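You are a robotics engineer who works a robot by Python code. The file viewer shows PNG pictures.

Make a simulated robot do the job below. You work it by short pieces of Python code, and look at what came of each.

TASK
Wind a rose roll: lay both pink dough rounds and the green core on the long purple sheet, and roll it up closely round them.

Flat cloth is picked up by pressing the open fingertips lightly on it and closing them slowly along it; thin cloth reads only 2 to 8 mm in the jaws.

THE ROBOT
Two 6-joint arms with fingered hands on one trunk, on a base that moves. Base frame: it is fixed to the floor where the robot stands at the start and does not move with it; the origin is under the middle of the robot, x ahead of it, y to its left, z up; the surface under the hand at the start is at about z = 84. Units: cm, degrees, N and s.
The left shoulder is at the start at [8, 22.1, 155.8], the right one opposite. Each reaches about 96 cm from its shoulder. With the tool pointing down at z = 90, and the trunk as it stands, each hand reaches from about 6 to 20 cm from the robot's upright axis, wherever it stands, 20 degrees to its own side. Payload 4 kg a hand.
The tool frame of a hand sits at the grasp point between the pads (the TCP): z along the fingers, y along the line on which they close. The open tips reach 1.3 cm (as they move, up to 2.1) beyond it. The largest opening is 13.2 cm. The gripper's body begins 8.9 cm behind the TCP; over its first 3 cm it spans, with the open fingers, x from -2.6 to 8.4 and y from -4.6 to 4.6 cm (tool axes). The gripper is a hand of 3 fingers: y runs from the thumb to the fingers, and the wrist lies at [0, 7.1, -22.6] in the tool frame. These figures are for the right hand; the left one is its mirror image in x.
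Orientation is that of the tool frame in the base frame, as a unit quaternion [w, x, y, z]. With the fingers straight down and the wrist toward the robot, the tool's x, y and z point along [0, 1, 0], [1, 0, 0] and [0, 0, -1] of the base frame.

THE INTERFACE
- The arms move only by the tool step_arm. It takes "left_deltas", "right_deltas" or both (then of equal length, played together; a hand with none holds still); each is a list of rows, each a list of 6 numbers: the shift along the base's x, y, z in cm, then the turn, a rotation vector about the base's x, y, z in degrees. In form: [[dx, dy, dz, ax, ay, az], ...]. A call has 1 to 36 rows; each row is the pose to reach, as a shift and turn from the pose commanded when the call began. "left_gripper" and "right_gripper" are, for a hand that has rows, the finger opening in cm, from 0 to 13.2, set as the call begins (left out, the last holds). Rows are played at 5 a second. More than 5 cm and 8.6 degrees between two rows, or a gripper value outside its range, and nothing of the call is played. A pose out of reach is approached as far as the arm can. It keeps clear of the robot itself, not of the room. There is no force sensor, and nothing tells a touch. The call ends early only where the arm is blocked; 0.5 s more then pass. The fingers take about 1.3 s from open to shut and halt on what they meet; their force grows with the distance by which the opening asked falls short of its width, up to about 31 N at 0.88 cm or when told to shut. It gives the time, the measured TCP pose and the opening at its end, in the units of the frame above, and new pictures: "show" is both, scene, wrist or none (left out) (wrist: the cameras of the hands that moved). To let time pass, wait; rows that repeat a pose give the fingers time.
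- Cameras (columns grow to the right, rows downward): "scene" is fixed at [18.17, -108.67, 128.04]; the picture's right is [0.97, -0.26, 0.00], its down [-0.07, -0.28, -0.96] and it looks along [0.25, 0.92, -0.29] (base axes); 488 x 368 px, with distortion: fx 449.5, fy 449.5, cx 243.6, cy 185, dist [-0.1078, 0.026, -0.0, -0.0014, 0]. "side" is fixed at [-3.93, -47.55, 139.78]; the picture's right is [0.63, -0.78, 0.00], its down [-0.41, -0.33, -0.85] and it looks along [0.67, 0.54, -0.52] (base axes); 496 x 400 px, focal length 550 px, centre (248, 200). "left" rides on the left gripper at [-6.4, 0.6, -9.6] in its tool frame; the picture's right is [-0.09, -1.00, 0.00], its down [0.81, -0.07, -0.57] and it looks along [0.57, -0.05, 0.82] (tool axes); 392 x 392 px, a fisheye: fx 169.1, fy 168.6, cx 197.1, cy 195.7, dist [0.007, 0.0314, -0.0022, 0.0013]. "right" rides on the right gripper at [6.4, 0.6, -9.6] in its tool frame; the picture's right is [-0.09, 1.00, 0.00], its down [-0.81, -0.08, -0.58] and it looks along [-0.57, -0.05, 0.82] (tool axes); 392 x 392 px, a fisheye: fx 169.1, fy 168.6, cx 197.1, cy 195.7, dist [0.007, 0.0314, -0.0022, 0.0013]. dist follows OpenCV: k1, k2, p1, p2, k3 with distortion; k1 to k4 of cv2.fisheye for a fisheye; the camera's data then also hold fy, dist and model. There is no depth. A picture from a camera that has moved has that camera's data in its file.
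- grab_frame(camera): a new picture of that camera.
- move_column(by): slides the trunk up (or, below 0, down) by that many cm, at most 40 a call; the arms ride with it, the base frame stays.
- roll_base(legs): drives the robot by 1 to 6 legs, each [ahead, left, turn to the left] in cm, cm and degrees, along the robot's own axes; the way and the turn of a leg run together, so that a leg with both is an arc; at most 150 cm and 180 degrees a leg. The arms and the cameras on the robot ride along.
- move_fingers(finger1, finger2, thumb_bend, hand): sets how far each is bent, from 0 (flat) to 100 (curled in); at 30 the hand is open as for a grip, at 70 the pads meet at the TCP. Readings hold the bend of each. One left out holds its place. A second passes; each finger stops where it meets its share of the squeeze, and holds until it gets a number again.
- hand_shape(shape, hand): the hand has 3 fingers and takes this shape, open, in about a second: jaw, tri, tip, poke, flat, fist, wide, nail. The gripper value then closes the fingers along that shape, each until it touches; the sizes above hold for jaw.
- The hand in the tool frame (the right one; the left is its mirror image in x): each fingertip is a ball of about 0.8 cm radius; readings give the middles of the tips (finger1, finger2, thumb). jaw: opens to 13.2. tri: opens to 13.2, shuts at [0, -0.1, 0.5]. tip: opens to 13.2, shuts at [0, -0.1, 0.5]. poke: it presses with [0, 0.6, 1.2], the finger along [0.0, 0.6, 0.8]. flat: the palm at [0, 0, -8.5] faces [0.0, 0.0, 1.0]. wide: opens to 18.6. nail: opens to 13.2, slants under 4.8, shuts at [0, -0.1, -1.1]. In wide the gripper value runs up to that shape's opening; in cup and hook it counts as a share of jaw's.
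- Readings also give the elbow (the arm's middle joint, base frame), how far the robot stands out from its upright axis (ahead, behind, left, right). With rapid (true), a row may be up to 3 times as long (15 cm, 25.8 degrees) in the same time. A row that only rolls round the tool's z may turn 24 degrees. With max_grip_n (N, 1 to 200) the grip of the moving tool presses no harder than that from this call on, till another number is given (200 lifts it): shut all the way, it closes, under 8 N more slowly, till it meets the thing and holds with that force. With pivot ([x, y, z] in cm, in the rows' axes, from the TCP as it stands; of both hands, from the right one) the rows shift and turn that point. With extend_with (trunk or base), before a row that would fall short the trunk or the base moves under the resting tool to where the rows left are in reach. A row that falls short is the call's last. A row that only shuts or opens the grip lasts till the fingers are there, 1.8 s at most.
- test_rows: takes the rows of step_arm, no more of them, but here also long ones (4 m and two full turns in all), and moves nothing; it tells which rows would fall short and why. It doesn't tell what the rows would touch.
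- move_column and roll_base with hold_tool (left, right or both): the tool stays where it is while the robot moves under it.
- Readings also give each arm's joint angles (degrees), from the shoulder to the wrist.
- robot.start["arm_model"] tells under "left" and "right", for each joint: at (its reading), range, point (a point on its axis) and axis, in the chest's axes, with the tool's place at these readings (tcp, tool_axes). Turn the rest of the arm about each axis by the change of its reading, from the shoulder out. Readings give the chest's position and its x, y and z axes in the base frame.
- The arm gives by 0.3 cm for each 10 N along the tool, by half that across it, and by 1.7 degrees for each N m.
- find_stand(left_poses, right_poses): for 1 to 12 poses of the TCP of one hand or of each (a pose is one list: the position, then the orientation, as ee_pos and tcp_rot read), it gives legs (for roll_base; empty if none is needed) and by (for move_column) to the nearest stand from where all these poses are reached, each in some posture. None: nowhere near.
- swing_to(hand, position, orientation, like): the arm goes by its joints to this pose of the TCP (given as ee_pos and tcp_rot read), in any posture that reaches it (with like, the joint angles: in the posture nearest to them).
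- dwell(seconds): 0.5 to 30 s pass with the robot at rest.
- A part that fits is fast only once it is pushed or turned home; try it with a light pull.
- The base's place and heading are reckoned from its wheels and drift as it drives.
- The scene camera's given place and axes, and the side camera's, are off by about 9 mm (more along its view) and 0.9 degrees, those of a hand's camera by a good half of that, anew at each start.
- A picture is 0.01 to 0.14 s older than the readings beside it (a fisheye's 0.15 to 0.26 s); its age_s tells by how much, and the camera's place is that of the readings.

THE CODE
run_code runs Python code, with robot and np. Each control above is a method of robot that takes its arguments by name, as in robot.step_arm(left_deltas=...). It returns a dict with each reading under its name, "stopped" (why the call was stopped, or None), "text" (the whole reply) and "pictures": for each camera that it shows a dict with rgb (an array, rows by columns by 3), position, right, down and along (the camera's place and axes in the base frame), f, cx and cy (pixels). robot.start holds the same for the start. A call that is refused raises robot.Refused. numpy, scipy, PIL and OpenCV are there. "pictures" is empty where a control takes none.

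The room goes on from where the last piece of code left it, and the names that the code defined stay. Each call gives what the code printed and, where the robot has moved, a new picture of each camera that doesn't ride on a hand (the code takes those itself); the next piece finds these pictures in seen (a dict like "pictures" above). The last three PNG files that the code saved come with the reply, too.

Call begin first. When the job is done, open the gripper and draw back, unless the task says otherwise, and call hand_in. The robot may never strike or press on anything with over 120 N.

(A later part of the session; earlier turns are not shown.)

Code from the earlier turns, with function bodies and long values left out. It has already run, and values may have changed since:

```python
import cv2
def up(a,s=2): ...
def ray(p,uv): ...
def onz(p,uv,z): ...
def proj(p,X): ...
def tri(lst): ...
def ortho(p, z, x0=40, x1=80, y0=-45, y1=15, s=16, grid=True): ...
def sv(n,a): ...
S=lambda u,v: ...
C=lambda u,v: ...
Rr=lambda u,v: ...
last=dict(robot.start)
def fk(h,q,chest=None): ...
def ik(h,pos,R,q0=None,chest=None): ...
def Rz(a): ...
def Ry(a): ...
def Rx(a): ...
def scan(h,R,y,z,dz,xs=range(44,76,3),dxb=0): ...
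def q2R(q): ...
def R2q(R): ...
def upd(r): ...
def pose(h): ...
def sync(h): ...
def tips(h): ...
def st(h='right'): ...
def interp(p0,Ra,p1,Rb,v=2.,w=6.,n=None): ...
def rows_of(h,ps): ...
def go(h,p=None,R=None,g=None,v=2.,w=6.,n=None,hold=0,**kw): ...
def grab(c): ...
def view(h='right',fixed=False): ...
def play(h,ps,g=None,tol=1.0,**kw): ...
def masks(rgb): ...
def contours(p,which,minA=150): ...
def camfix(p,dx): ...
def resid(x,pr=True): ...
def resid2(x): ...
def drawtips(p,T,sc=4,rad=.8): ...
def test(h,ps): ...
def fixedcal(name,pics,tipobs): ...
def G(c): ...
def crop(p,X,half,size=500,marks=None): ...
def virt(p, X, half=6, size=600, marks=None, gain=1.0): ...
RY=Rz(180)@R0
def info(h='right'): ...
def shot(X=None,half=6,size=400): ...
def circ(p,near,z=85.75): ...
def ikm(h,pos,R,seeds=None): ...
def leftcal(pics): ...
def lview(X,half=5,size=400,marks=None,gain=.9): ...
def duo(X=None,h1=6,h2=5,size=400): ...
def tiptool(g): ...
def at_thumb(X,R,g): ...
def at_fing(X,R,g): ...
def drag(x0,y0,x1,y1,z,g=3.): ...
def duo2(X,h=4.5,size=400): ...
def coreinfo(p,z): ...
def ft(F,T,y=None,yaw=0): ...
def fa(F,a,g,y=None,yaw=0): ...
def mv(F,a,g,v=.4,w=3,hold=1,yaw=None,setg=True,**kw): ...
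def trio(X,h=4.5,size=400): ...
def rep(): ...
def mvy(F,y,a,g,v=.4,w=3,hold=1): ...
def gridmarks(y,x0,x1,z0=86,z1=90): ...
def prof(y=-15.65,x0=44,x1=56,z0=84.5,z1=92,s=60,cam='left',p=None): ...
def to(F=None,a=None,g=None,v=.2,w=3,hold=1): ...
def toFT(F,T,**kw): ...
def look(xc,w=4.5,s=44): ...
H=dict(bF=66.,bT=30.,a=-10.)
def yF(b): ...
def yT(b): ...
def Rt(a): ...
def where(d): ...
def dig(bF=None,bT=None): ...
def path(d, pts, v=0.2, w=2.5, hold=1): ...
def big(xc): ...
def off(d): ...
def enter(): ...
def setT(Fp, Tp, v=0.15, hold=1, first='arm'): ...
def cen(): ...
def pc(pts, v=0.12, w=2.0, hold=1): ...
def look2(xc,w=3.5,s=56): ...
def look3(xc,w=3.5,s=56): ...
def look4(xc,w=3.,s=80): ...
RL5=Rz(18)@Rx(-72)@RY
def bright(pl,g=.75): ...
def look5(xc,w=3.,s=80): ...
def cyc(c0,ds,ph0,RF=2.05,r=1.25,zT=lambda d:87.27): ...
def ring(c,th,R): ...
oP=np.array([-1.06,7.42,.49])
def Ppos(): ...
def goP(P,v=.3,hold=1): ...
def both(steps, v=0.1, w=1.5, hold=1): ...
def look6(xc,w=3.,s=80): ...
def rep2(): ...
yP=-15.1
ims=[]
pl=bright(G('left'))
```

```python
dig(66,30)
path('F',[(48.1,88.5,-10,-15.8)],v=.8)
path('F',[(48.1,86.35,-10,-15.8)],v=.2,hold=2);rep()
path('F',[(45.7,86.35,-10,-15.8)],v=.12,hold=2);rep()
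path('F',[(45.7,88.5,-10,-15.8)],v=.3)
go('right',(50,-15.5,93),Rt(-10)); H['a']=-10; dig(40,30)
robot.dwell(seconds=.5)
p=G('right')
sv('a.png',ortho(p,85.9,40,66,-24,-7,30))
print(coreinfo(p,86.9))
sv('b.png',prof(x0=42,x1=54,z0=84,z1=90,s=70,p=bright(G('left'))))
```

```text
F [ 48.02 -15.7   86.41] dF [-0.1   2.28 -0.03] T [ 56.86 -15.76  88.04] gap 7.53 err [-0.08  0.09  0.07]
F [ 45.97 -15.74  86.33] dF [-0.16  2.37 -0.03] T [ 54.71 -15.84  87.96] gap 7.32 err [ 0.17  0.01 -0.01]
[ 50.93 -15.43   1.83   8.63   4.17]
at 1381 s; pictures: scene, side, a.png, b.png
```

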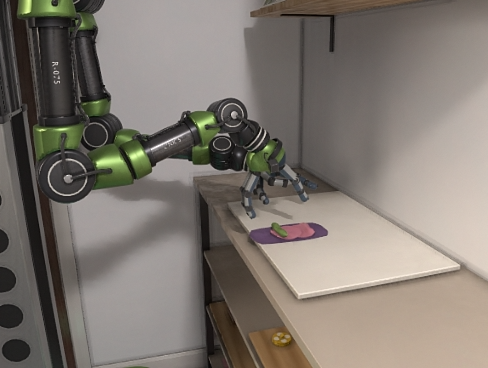

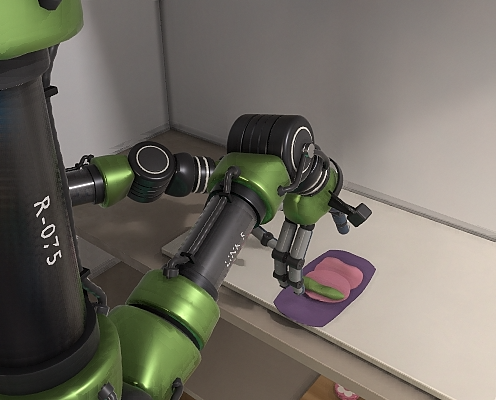

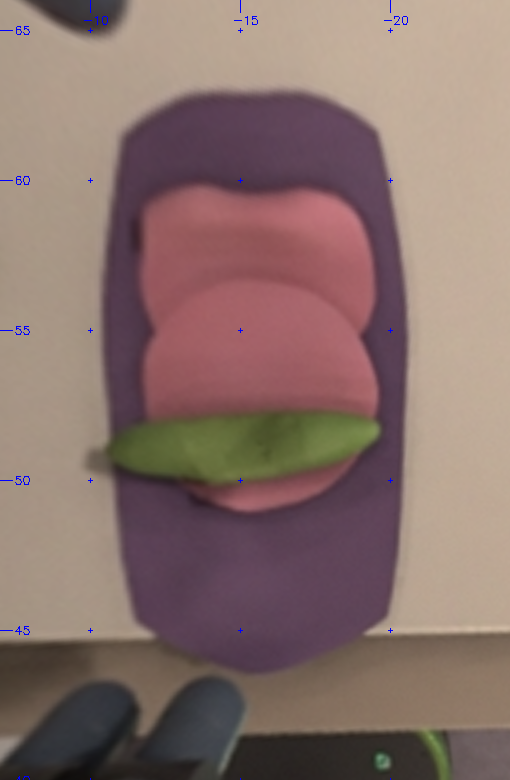

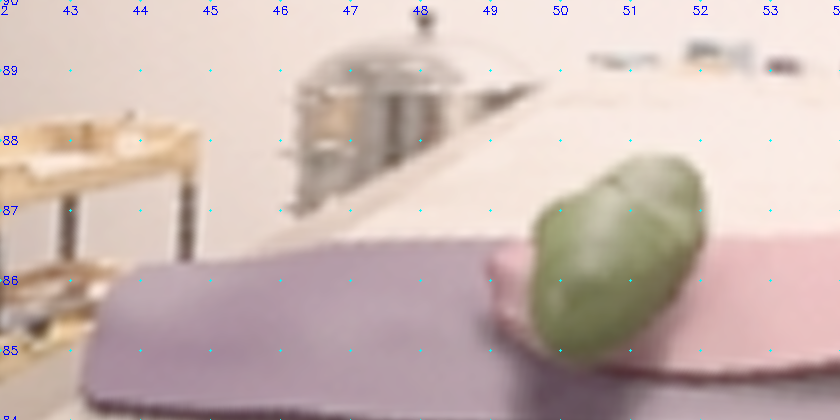

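```python
dig(66,30)
for x0 in (47.7,47.3):
    path('F',[(x0,87.6,-12,-15.7)],v=.8)
    path('F',[(x0,86.32,-12,-15.7)],v=.2,hold=1)
    path('F',[(45.5,86.32,-12,-15.7)],v=.12,hold=1);rep()
    path('F',[(45.5,87.6,-12,-15.7)],v=.3,hold=0)
go('right',(50,-15.5,93),Rt(-10)); H['a']=-10; dig(40,30)
robot.dwell(seconds=.5)
p=G('right')
sv('a.png',ortho(p,85.9,40,66,-24,-7,30))
print(coreinfo(p,86.9))
```

```text
F [ 45.77 -15.62  86.51] dF [ 0.08  2.36 -0.13] T [ 54.32 -15.68  88.26] gap 7.28 err [0.04 0.08 0.01]
F [ 45.67 -15.46  86.36] dF [ 0.06  2.43 -0.11] T [ 54.31 -15.58  88.21] gap 7.38 err [ 0.03  0.19 -0.05]
[ 48.17 -15.56   1.85   8.45   5.42]
at 1402 s; pictures: scene, side, a.png
```

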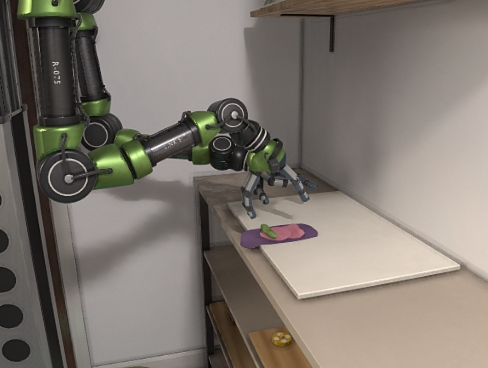

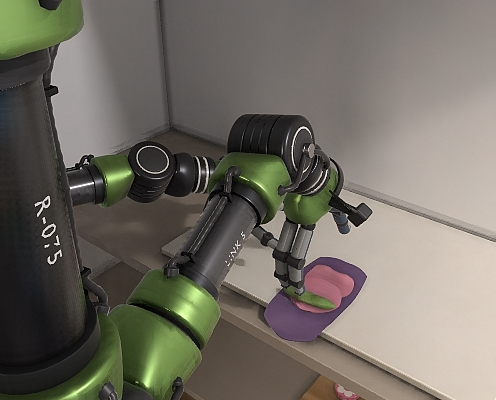

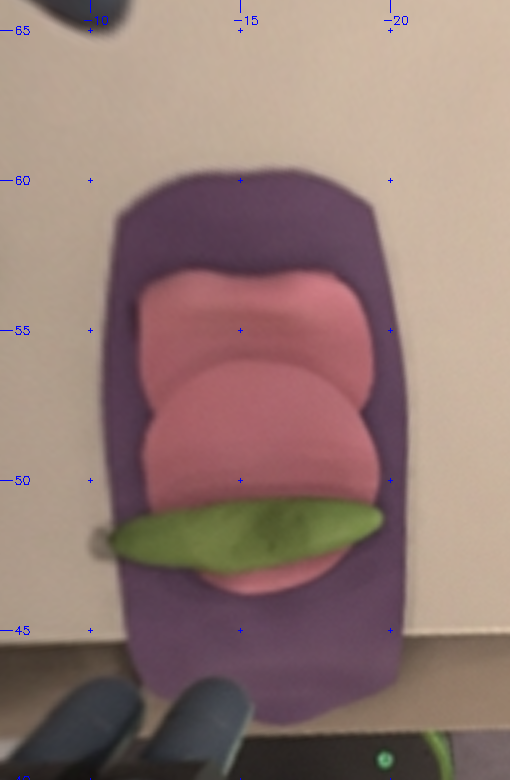

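```python
dig(66,30)
path('F',[(52,91,-12,-15.5),(58.2,89,-12,-15.5)],v=.8,hold=0)
path('F',[(58.2,86.35,-12,-15.5)],v=.2,hold=1);rep()
path('F',[(60.2,86.35,-12,-15.5)],v=.12,hold=1);rep()
path('F',[(60.2,89.5,-12,-15.5)],v=.3,hold=0)
go('right',(50,-15.5,93),Rt(-10)); H['a']=-10; dig(40,30)
robot.dwell(seconds=.5)
p=G('right')
sv('a.png',ortho(p,85.9,40,66,-24,-7,30))
print(coreinfo(p,86.9))
sv('b.png',prof(x0=40,x1=52,z0=83,z1=90,s=70,p=bright(G('left'))))
```

```text
F [ 58.14 -15.42  86.38] dF [-0.03  2.41 -0.13] T [ 66.95 -15.47  88.31] gap 7.52 err [-0.03  0.1   0.03]
F [ 60.07 -15.45  86.18] dF [-0.03  2.41 -0.13] T [ 68.89 -15.5   88.09] gap 7.57 err [-0.1   0.07 -0.17]
[  28.46  -41.93  330.86 1007.21    0.  ]
at 1419 s; pictures: scene, side, a.png, b.png
```

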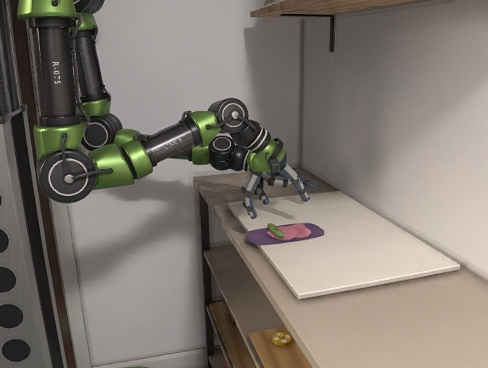

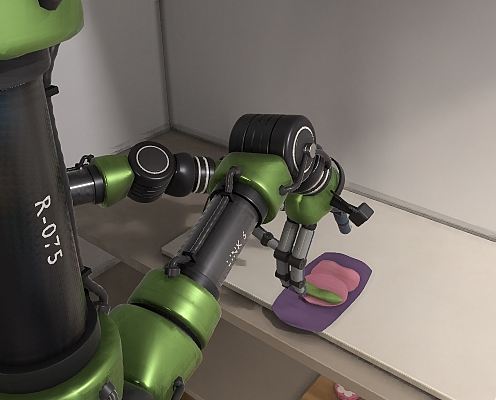

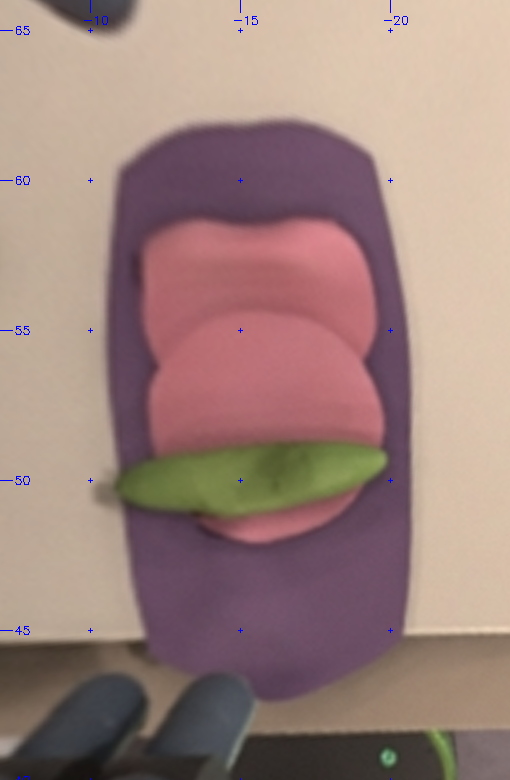

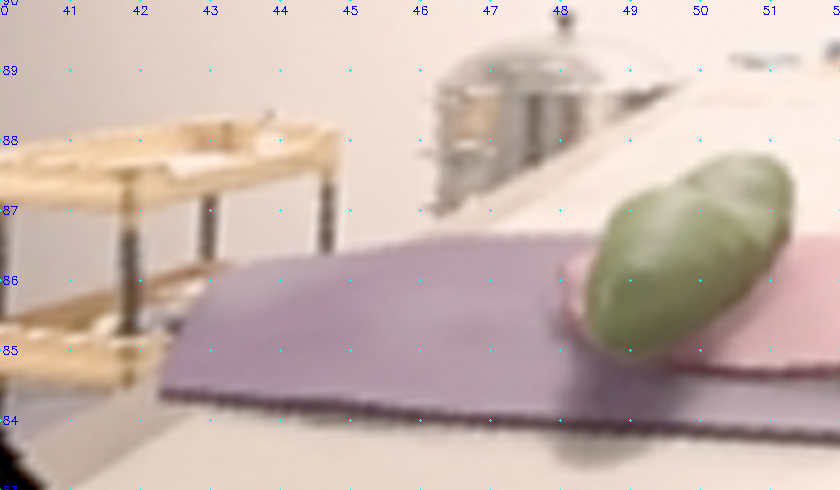

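```python
go('right',(63,-15.65,91.5),Rt(-3),v=1);H['a']=-3
ims=[]
for b in (30,20,10):
    upd(robot.move_fingers(hand='right',finger1=b,finger2=b,thumb_bend=30));upd(robot.dwell(seconds=.5))
    t=tips('right');print(b,last['right_bend'],last['right_fingertips'],t.round(2).tolist())
    xc=t[0,0]
    ims.append(prof(y=t[:2,1].max(),x0=round(xc)-2.5,x1=round(xc)+2.5,z0=88.5,z1=95.5,s=75,p=bright(G('left'))))
sv('a.png',np.hstack(ims))
for rz,rx in [(30,-50),(35,-50),(40,-50)]:
    R=Rz(rz)@Rx(rx)@RY
    for P in [(47.5,-15.3,86.5),(54,-15.3,86.5),(61,-15.3,88.5)]:
        p=np.array(P)-R@oP
        print(rz,rx,P,'cam',(p+R@np.array([-6.4,.6,-9.6])).round(1),str(test('left',[(p,R)]))[:60])
```

```text
30 [30.0, 29.0, 29.0] [[1.22, 7.36, 0.61], [-1.23, 7.52, 0.63], [0.04, -7.55, 0.41]] [[55.7, -16.66, 90.35], [55.54, -14.21, 90.33], [70.57, -15.48, 91.42]]
20 [20.0, 20.0, 29.0] [[1.19, 8.4, 0.1], [-1.21, 8.5, 0.21], [0.04, -7.55, 0.41]] [[54.64, -16.63, 90.8], [54.55, -14.23, 90.69], [70.58, -15.48, 91.42]]
10 [11.0, 10.0, 29.0] [[1.24, 9.38, -0.55], [-1.25, 9.41, -0.56], [0.04, -7.55, 0.41]] [[53.62, -16.68, 91.39], [53.59, -14.19, 91.41], [70.58, -15.48, 91.42]]
30 -50 (47.5, -15.3, 86.5) cam [47.8 -2.2 88.9] every row is in reach
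left fingertips at the last pose, as n
30 -50 (54, -15.3, 86.5) cam [54.3 -2.2 88.9] every row is in reach
left fingertips at the last pose, as n
30 -50 (61, -15.3, 88.5) cam [61.3 -2.2 90.9] every row is in reach
left fingertips at the last pose, as n
35 -50 (47.5, -15.3, 86.5) cam [46.7 -2.2 88.9] every row is in reach
left fingertips at the last pose, as n
35 -50 (54, -15.3, 86.5) cam [53.2 -2.2 88.9] every row is in reach
left fingertips at the last pose, as n
35 -50 (61, -15.3, 88.5) cam [60.2 -2.2 90.9] every row is in reach
left fingertips at the last pose, as n
40 -50 (47.5, -15.3, 86.5) cam [45.5 -2.4 88.9] every row is in reach
left fingertips at the last pose, as n
40 -50 (54, -15.3, 86.5) cam [52.  -2.4 88.9] every row is in reach
left fingertips at the last pose, as n
40 -50 (61, -15.3, 88.5) cam [59.  -2.4 90.9] every row is in reach
left fingertips at the last pose, as n
at 1427 s; pictures: scene, side, a.png
```

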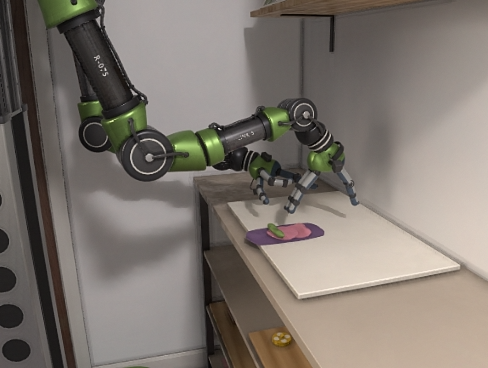

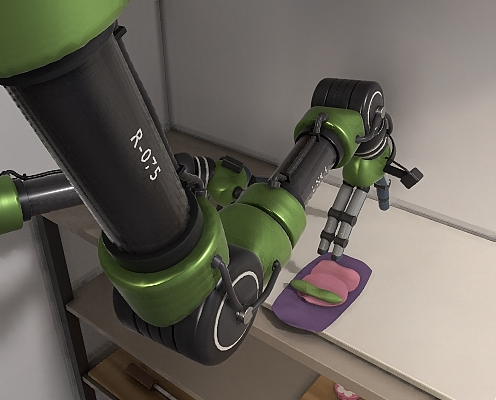

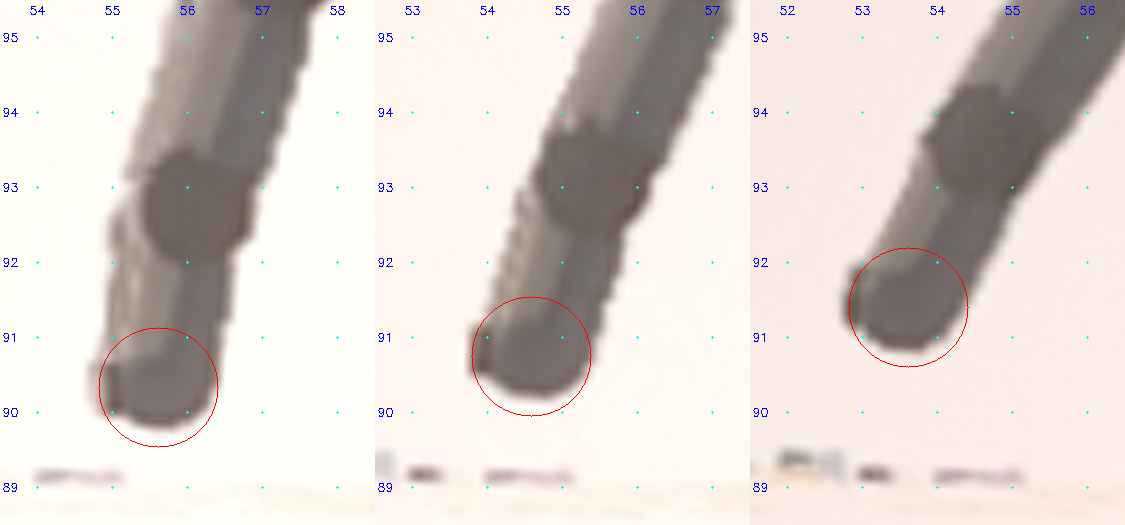

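```python
YC=-15.9
go('right',(52,-15.5,94),Rt(-15),v=1);H['a']=-15
dig(66,30)
enter()
path('F',[(43.85,85.6,-29),(44.3,86.5,-22)],v=.15,hold=0)
path('F',[(44.9,86.72,-15),(45.3,86.72,-12)],v=.15)
ims=[look(47.5)];rep()
sv('a.png',np.hstack(ims))
```

```text
F [ 43.7  -15.64  84.88] dF [-0.09  2.34 -0.01] T [ 51.31 -15.67  89.56] gap 7.53 err [-0.06  0.26  0.14]
F [ 45.23 -15.8   86.6 ] dF [-0.09  2.34  0.01] T [ 53.94 -15.83  88.57] gap 7.46 err [-0.14  0.1  -0.12]
at 1454 s; pictures: scene, side, a.png
```

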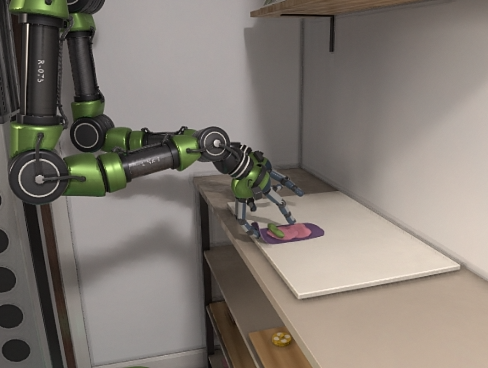

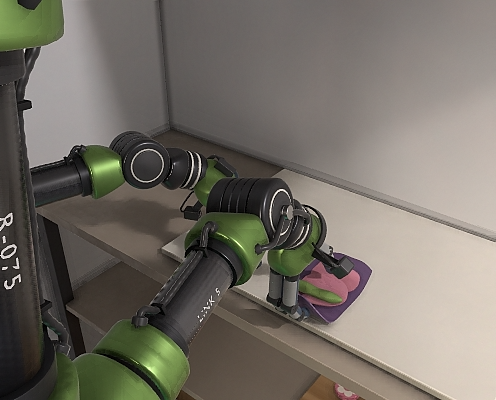

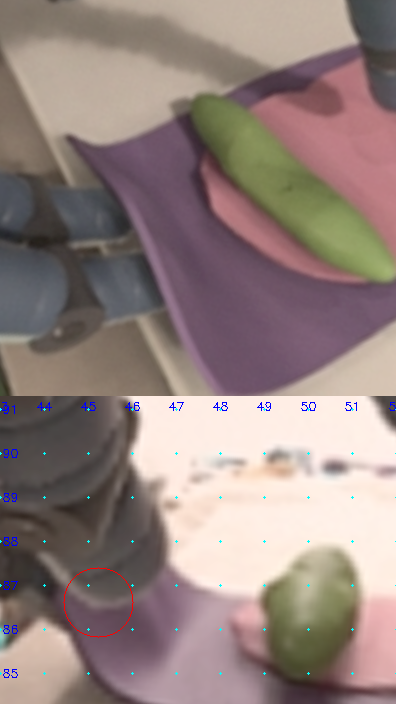

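```python
ims=[]
go('left',(55.3,-6.0,92.9),RL5,v=.8,w=3,hold=0)
setT((45.4,86.72),(53.3,87.6),v=.15,first='thumb')
setT((45.4,86.72),(53.3,86.98),v=.12)
for k,x in enumerate([45.7,46.0,46.3,46.6,46.9,47.2,47.45]):
    setT((x,86.74+max(0,x-46.5)*.25),(53.3,86.98),v=.1)
    if k in(3,6): ims.append(look5(49.5,3.5,64))
print(H);rep()
sv('a.png',np.hstack(ims))
```

```text
{'bF': 66, 'bT': 48.90000000000027, 'a': np.float64(0.9545247387675823)}
F [ 47.44 -15.74  86.92] dF [-0.08  2.34  0.04] T [ 53.48 -15.64  87.  ] gap 4.63 err [-0.07  0.16 -0.04]
at 1474 s; pictures: scene, side, a.png
```

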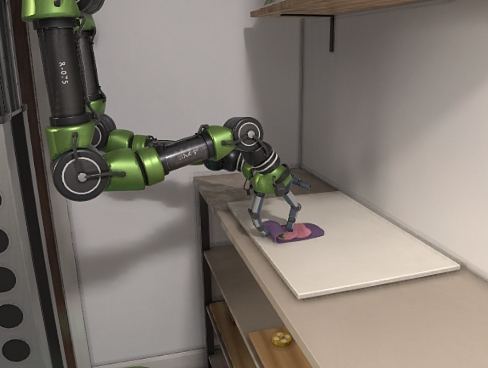

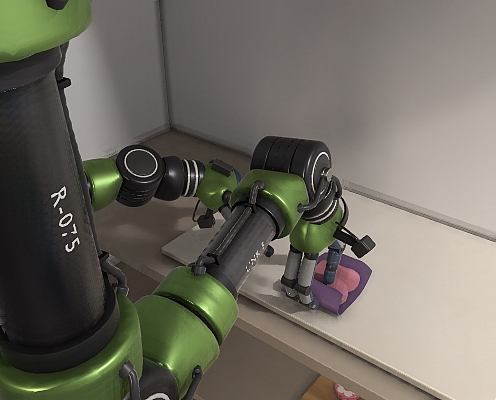

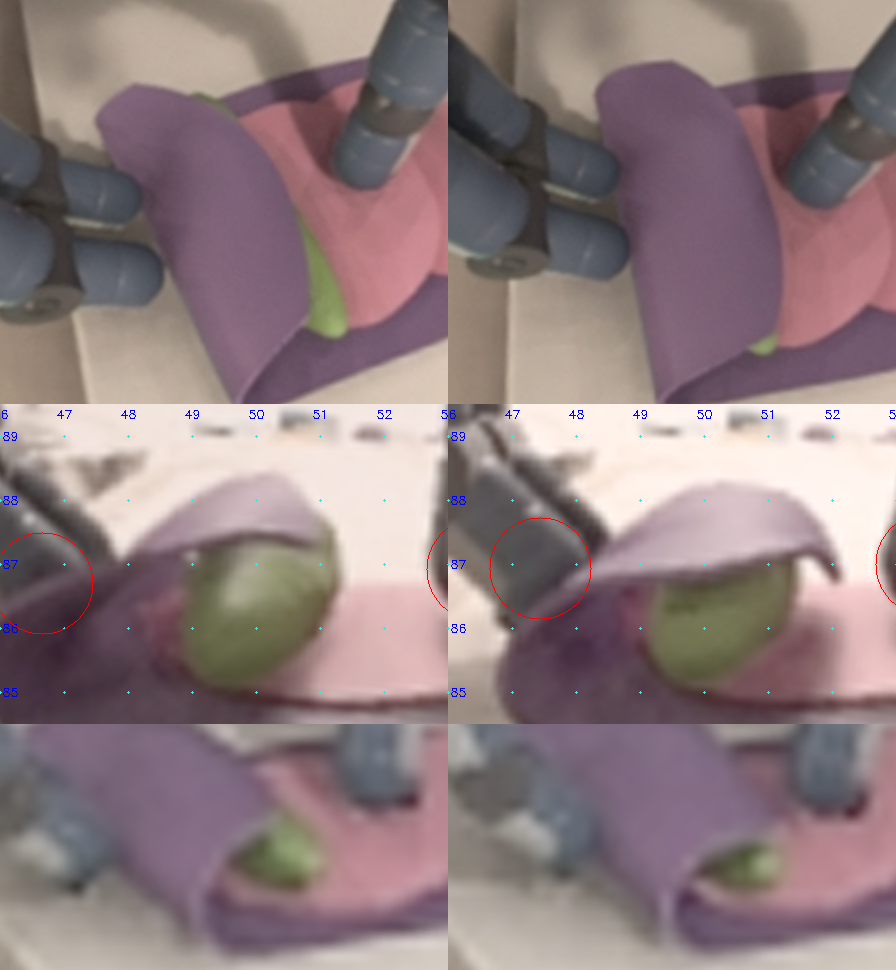

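```python
ims=[]
setT((47.45,86.9),(53.5,87.6),v=.12)
dig(bT=32)
path('F',[(47.5,86.8,-12)],v=.1,w=1.5)
RP=Rz(19)@Rx(-50)@RY
goP((46.2,-7,89.5),v=.6,hold=0)
goP((46.2,-12.2,87.6),v=.4,hold=0)
goP((46.4,-12.3,86.7),v=.15,hold=0)
goP((47.05,-12.3,86.7),v=.1)
ims.append(look6(49.8,3.6,66));rep2()
path('F',[(46.2,86.8,-12),(45.3,87.0,-12)],v=.12,w=1.5)
ims.append(look6(49.8,3.6,66));rep2()
sv('a.png',np.hstack(ims))
```

```text
F [ 47.51 -15.86  86.73] dF [-0.09  2.34  0.02] T [ 55.84 -15.76  88.58] gap 7.15 err [-0.06  0.04 -0.07]
P [ 46.99 -12.24  86.54] cmd [ 47.05 -12.3   86.7 ] | F [ 47.5 -15.9  86.8] T [ 55.91 -15.9   88.69] {'bF': 66, 'bT': 32, 'a': -12}
F [ 45.36 -15.8   86.81] dF [-0.09  2.34  0.02] T [ 53.69 -15.7   88.66] gap 7.15 err [-0.01  0.1  -0.19]
P [ 47.01 -12.25  86.54] cmd [ 47.05 -12.3   86.7 ] | F [ 45.3 -15.9  87. ] T [ 53.71 -15.9   88.89] {'bF': 66, 'bT': 32, 'a': -12}
at 1493 s; pictures: scene, side, a.png
```

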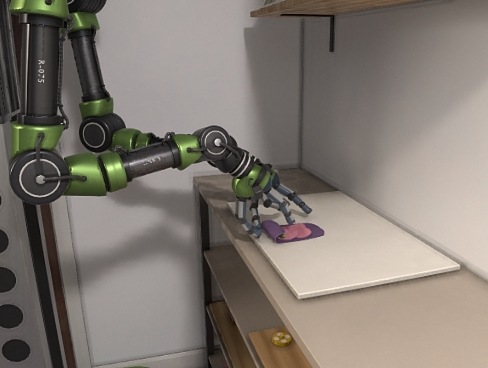

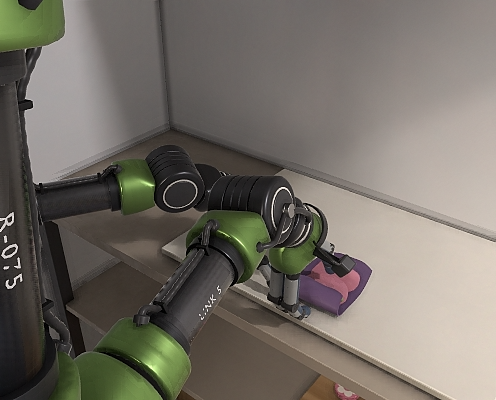

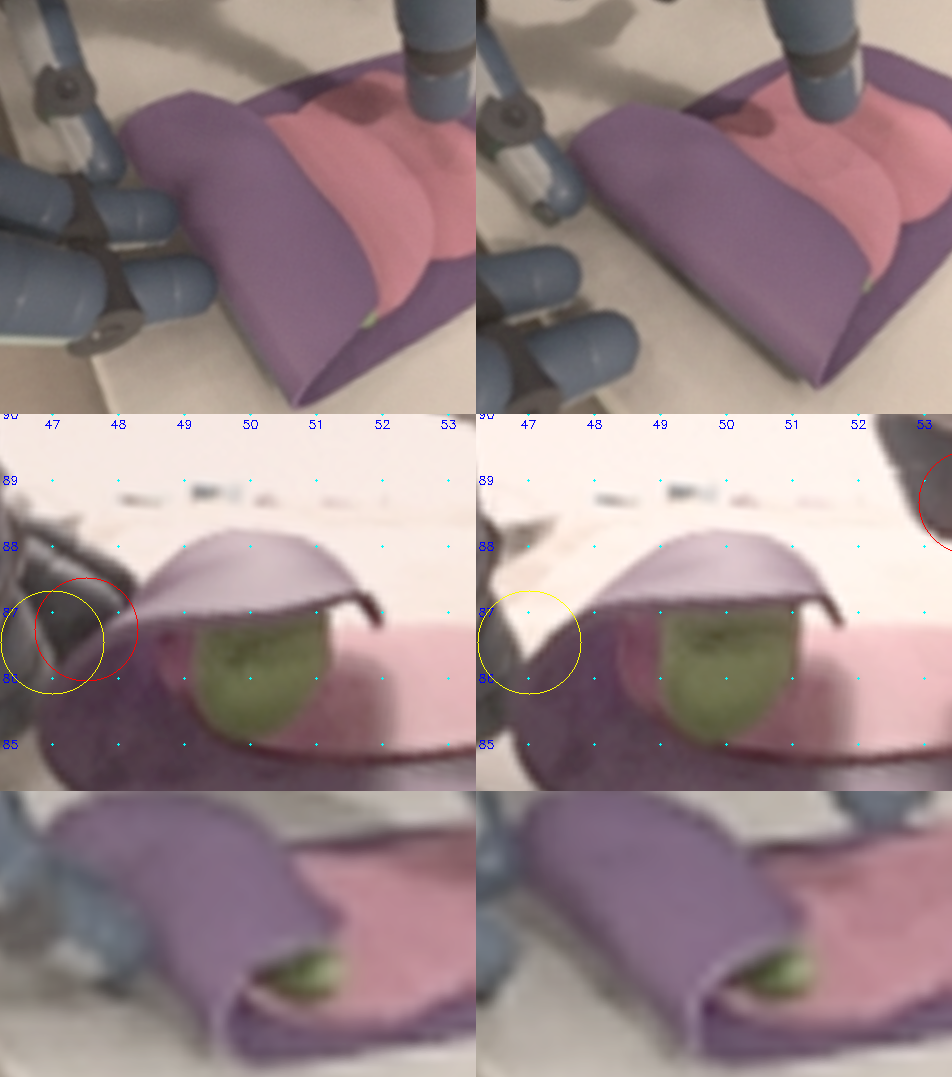

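```python
_off=off
def off(d):
    if d=='F' and H['bF']<30:
        return np.array([0,np.interp(H['bF'],[10,20,30],[9.4,8.45,7.44]),np.interp(H['bF'],[10,20,30],[-.55,.15,.6])])
    return _off(d)
path('F',[(44.9,88.5,-12,-16.6),(45.0,93,-12,-17)],v=.5,w=3,hold=0)
path('F',[(53,93.5,-8,-17)],v=.8,w=3,hold=0)
dig(bT=30)
go('right',(64,-16.5,93),Rt(-5),v=1);H['a']=-5
dig(18,30)
path('F',[(54.2,89,-5)],v=.5,w=3)
RP=Rz(27)@Rx(-50)@RY
goP((46.9,-12.3,86.7),v=.2,hold=0)
goP((47.0,-15.4,86.7),v=.25)
path('F',[(53.6,87.6,-5)],v=.2,w=3)
def look7(xc,w=3.,s=80):
    robot.dwell(seconds=.5)
    a=prof(y=YC,x0=xc-w,x1=xc+w,z0=84.6,z1=89.6,s=s,p=bright(G('left')))
    t=tips('left')[0];cv2.circle(a,(int((t[0]-xc+w)*s),int((89.6-t[2])*s)),int(.8*s),(255,255,0),1)
    n=a.shape[1]
    b=shot(np.array([xc,-16.5,87.]),6.5,n)[int(n*.1):int(n*.9)]
    c=virt(G('scene'),(xc,-17.6,87.3),4.5,n,gain=1.5)['rgb'][int(n*.22):int(n*.82)]
    return np.vstack([b,a,c])
sv('a.png',look7(50.5,4,70));rep2()
```

```text
F [ 53.57 -15.82  87.69] dF [0.06 2.46 0.02] T [ 69.76 -15.8   88.55] gap 14.71 err [-0.01  0.13 -0.07]
P [ 47.01 -15.47  86.42] cmd [ 47.  -15.4  86.7] | F [ 53.6 -15.9  87.6] T [ 69.71 -15.9   88.62] {'bF': 18, 'bT': 30, 'a': -5}
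at 1513 s; pictures: scene, side, a.png
```

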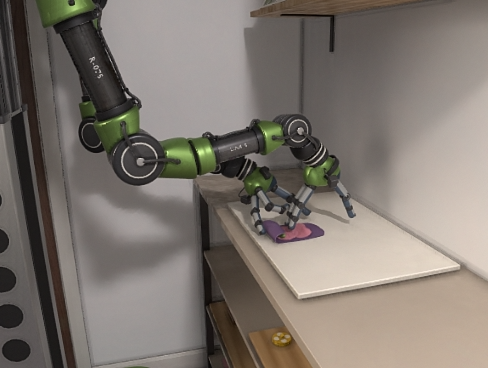

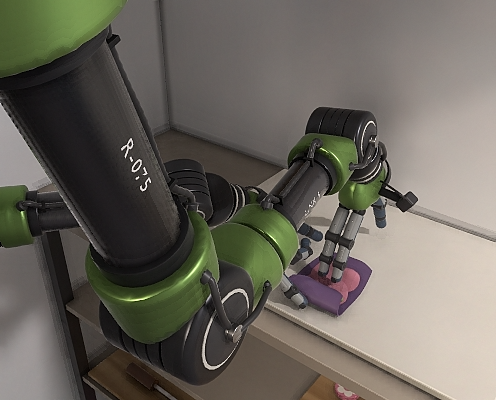

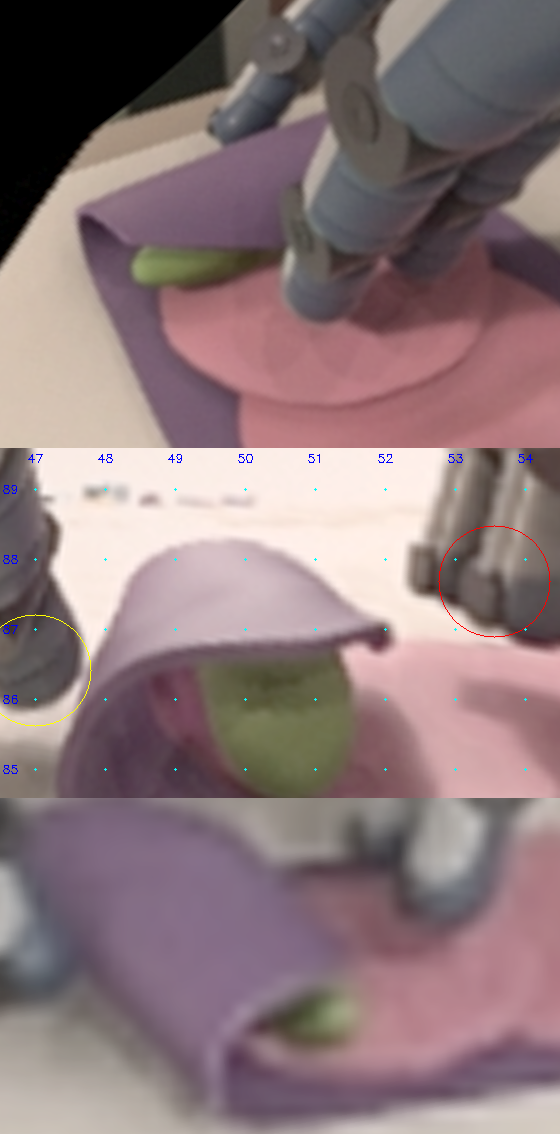

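```python
ims=[]
both([((52.6,87.75,-5),(47.15,-15.4,86.8))],v=.1)
ims.append(look7(50.3));rep2()
both([((52.0,87.7,-5),(47.25,-15.4,86.8))],v=.06)
ims.append(look7(50.3));rep2()
sv('a.png',np.hstack(ims))
```

```text
F [ 52.65 -15.95  87.95] dF [0.06 2.46 0.02] T [ 68.84 -15.93  88.81] gap 14.71 err [0.07 0.   0.04]
P [ 47.03 -15.34  86.54] cmd [ 47.15 -15.4   86.8 ] | F [ 52.6  -15.9   87.75] T [ 68.71 -15.9   88.77] {'bF': 18, 'bT': 30, 'a': -5}
F [ 51.93 -15.86  87.87] dF [0.06 2.46 0.02] T [ 68.12 -15.84  88.73] gap 14.71 err [-0.05  0.09  0.01]
P [ 47.17 -15.32  86.6 ] cmd [ 47.25 -15.4   86.8 ] | F [ 52.  -15.9  87.7] T [ 68.11 -15.9   88.72] {'bF': 18, 'bT': 30, 'a': -5}
at 1520 s; pictures: scene, side, a.png
```

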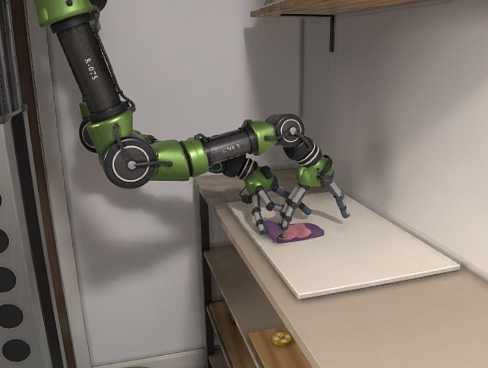

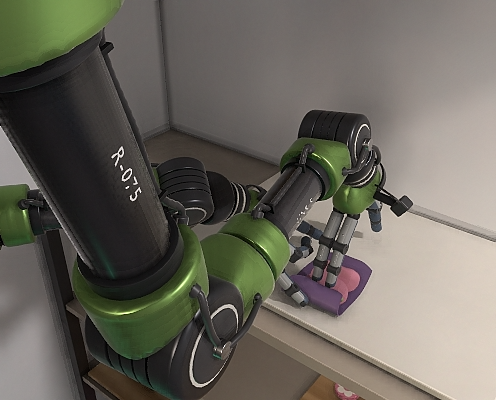

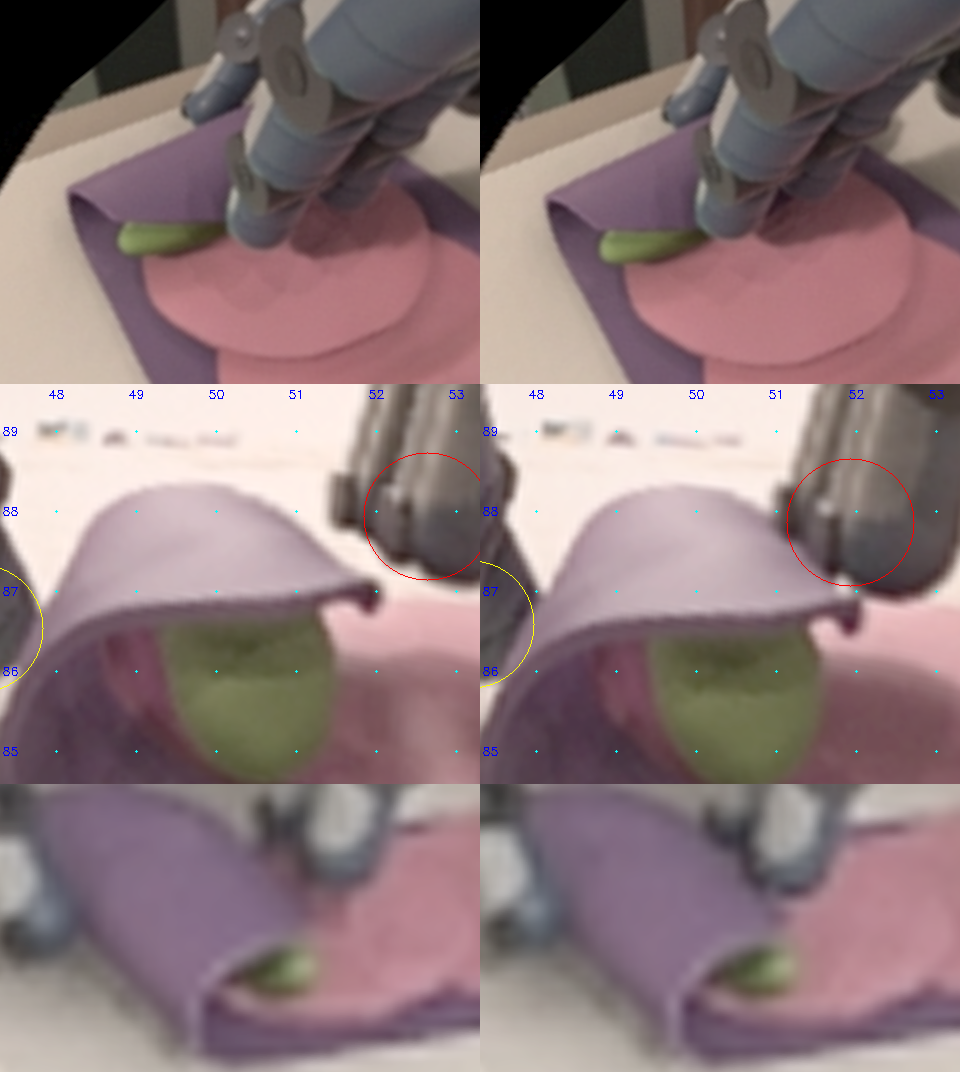

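```python
ims=[]
both([((52.05,87.35,-5),(47.25,-15.4,86.8))],v=.06)
ims.append(look7(50.3));rep2()
both([((51.55,87.3,-5),(47.15,-15.4,86.8))],v=.05)
ims.append(look7(50.));rep2()
sv('a.png',np.hstack(ims))
```

```text
F [ 52.02 -15.75  87.43] dF [0.06 2.46 0.03] T [ 68.22 -15.73  88.27] gap 14.72 err [ 0.    0.2  -0.09]
P [ 47.18 -15.32  86.6 ] cmd [ 47.25 -15.4   86.8 ] | F [ 52.05 -15.9   87.35] T [ 68.16 -15.9   88.37] {'bF': 18, 'bT': 30, 'a': -5}
F [ 51.52 -15.93  87.42] dF [0.06 2.46 0.03] T [ 67.72 -15.91  88.26] gap 14.72 err [ 0.    0.02 -0.05]
P [ 47.05 -15.28  86.6 ] cmd [ 47.15 -15.4   86.8 ] | F [ 51.55 -15.9   87.3 ] T [ 67.66 -15.9   88.32] {'bF': 18, 'bT': 30, 'a': -5}
at 1525 s; pictures: scene, side, a.png
```

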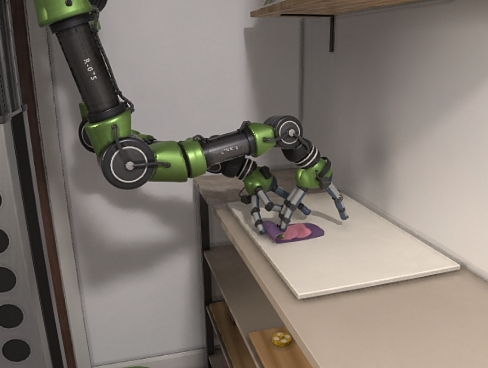

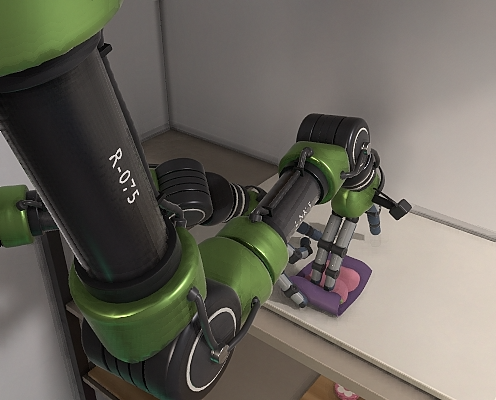

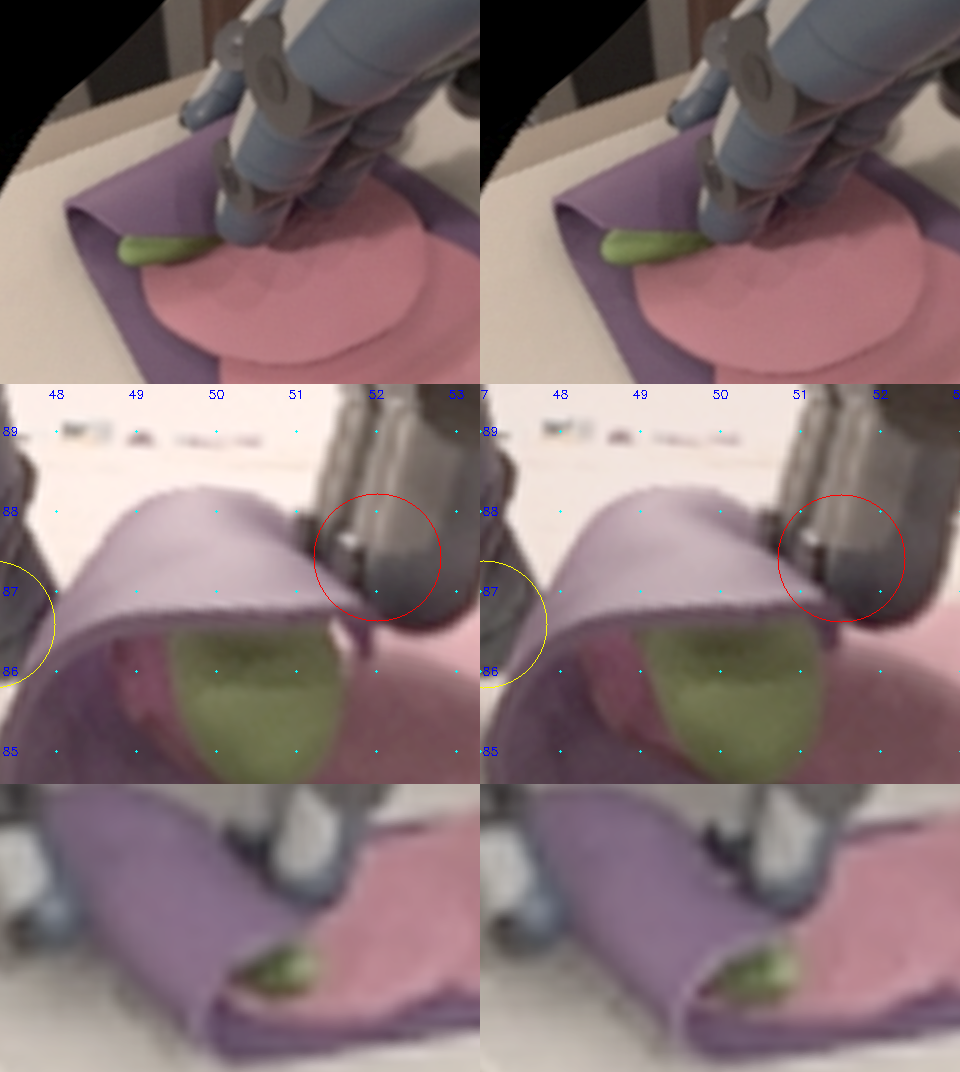

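```python
ims=[]
both([((51.25,87.35,-5),(47.2,-15.4,86.8))],v=.05)
ims.append(look7(49.8));rep2()
both([((51.25,87.35,-5),(47.65,-15.4,86.85))],v=.05)
ims.append(look7(49.8));rep2()
sv('a.png',np.hstack(ims))
```

```text
F [ 51.18 -15.87  87.38] dF [0.06 2.46 0.03] T [ 67.39 -15.85  88.18] gap 14.72 err [-0.04  0.08 -0.16]
P [ 47.11 -15.29  86.63] cmd [ 47.2 -15.4  86.8] | F [ 51.25 -15.9   87.35] T [ 67.36 -15.9   88.37] {'bF': 18, 'bT': 30, 'a': -5}
F [ 51.17 -15.87  87.35] dF [0.06 2.46 0.03] T [ 67.37 -15.85  88.19] gap 14.72 err [-0.05  0.08 -0.17]
P [ 47.49 -15.47  86.71] cmd [ 47.65 -15.4   86.85] | F [ 51.25 -15.9   87.35] T [ 67.36 -15.9   88.37] {'bF': 18, 'bT': 30, 'a': -5}
at 1530 s; pictures: scene, side, a.png
```

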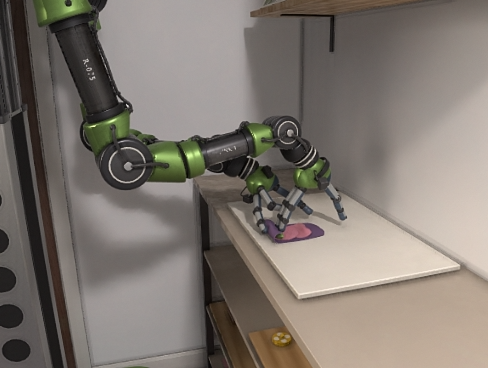

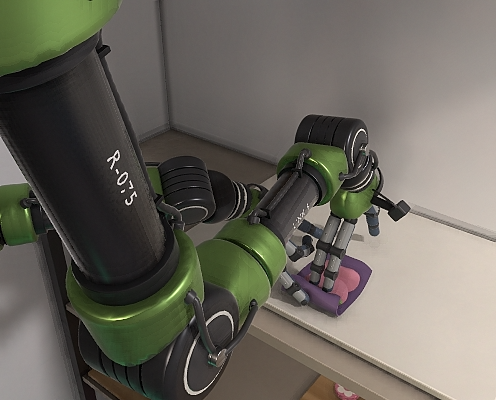

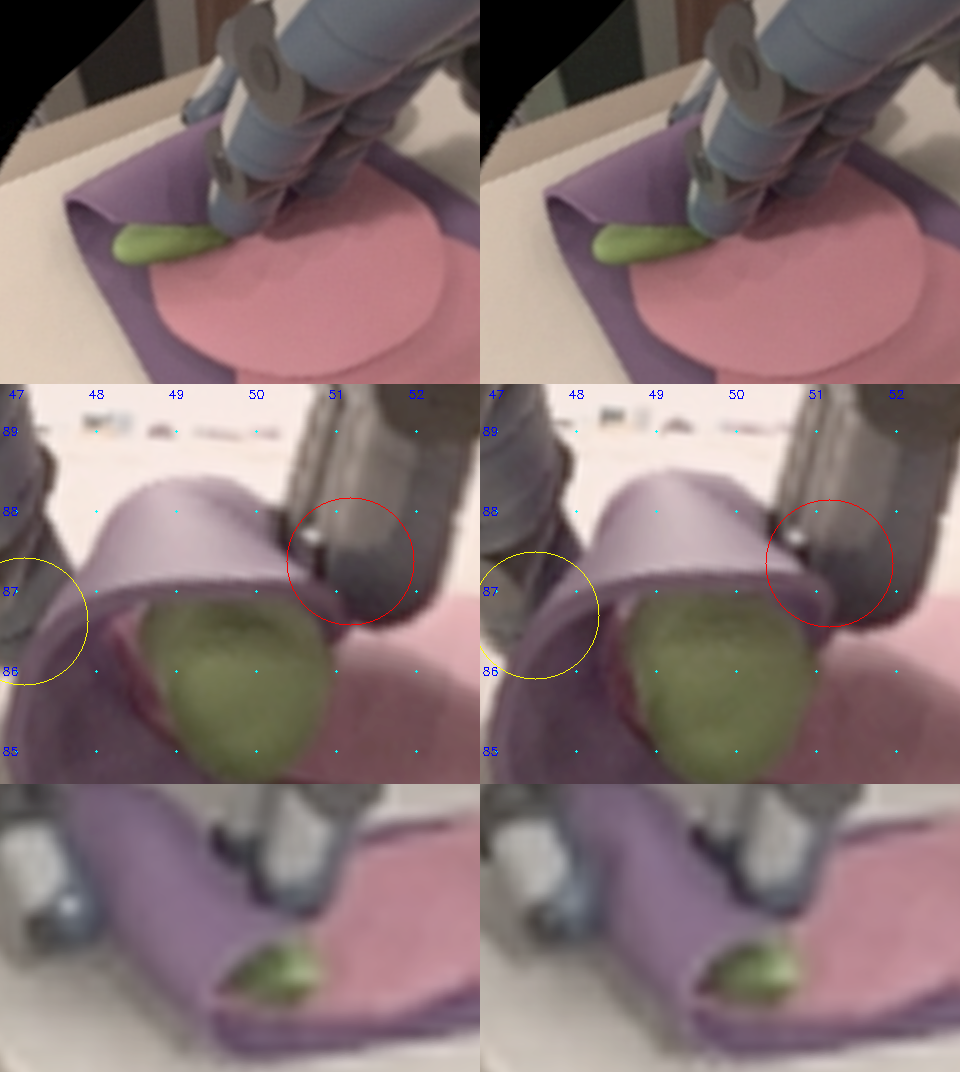

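```python
ims=[]
both([((51.45,87.08,-5),(47.92,-15.4,87.1))],v=.04)
ims.append(look7(50.));rep2()
both([((51.62,86.82,-5),(48.2,-15.4,87.35))],v=.04)
ims.append(look7(50.2));rep2()
sv('a.png',np.hstack(ims))
```

```text
F [ 51.4  -15.81  87.33] dF [0.06 2.46 0.03] T [ 67.61 -15.79  88.13] gap 14.69 err [-0.02  0.14  0.06]
P [ 47.71 -15.19  86.91] cmd [ 47.92 -15.4   87.1 ] | F [ 51.45 -15.9   87.08] T [ 67.56 -15.9   88.1 ] {'bF': 18, 'bT': 30, 'a': -5}
F [ 51.58 -15.77  87.12] dF [0.06 2.46 0.02] T [ 67.79 -15.75  87.89] gap 14.71 err [-0.01  0.18  0.09]
P [ 47.93 -15.32  87.09] cmd [ 48.2  -15.4   87.35] | F [ 51.62 -15.9   86.82] T [ 67.73 -15.9   87.84] {'bF': 18, 'bT': 30, 'a': -5}
at 1535 s; pictures: scene, side, a.png
```

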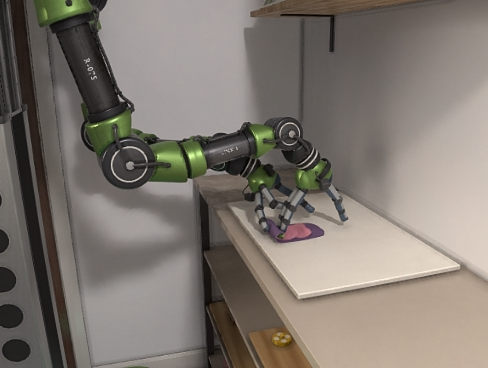

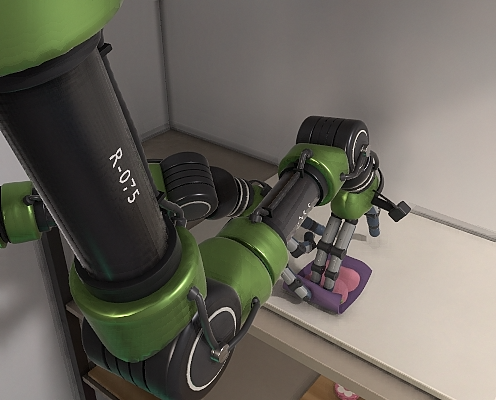

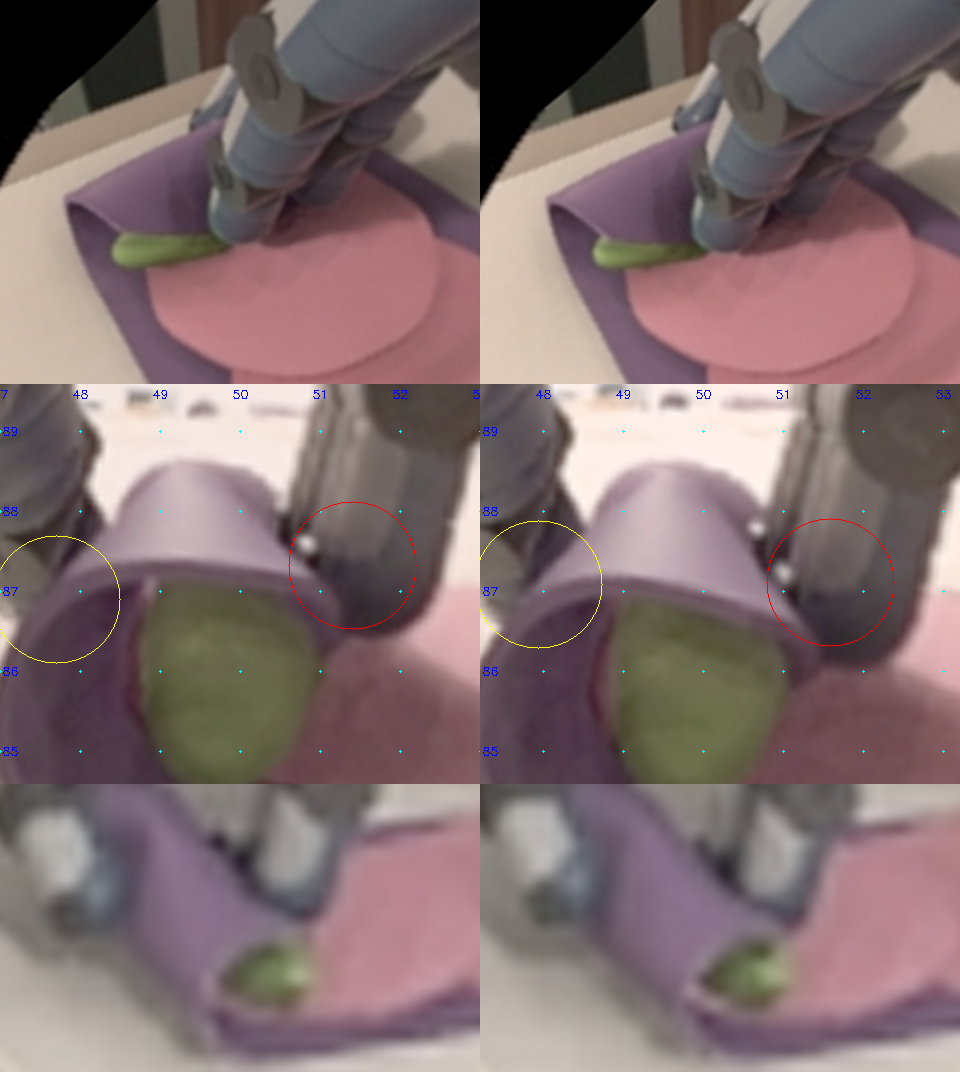

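```python
ims=[]
both([((51.8,86.6,-5),(48.45,-15.4,87.55))],v=.04)
ims.append(look7(50.4));rep2()
both([((52.2,86.62,-5),(48.85,-15.4,87.85))],v=.05)
ims.append(look7(50.6));rep2()
sv('a.png',np.hstack(ims))
```

```text
F [ 51.73 -15.77  86.88] dF [ 0.17  2.35 -0.07] T [ 67.99 -15.8   87.56] gap 14.78 err [ 0.01  0.13 -0.  ]
P [ 48.16 -15.22  87.36] cmd [ 48.45 -15.4   87.55] | F [ 51.8 -15.9  86.6] T [ 67.91 -15.9   87.62] {'bF': 18, 'bT': 30, 'a': -5}
F [ 52.1  -15.74  86.78] dF [0.21 2.43 0.  ] T [ 68.38 -15.71  87.59] gap 14.77 err [ 0.    0.21 -0.03]
P [ 48.55 -15.32  87.68] cmd [ 48.85 -15.4   87.85] | F [ 52.2  -15.9   86.62] T [ 68.31 -15.9   87.64] {'bF': 18, 'bT': 30, 'a': -5}
at 1541 s; pictures: scene, side, a.png
```

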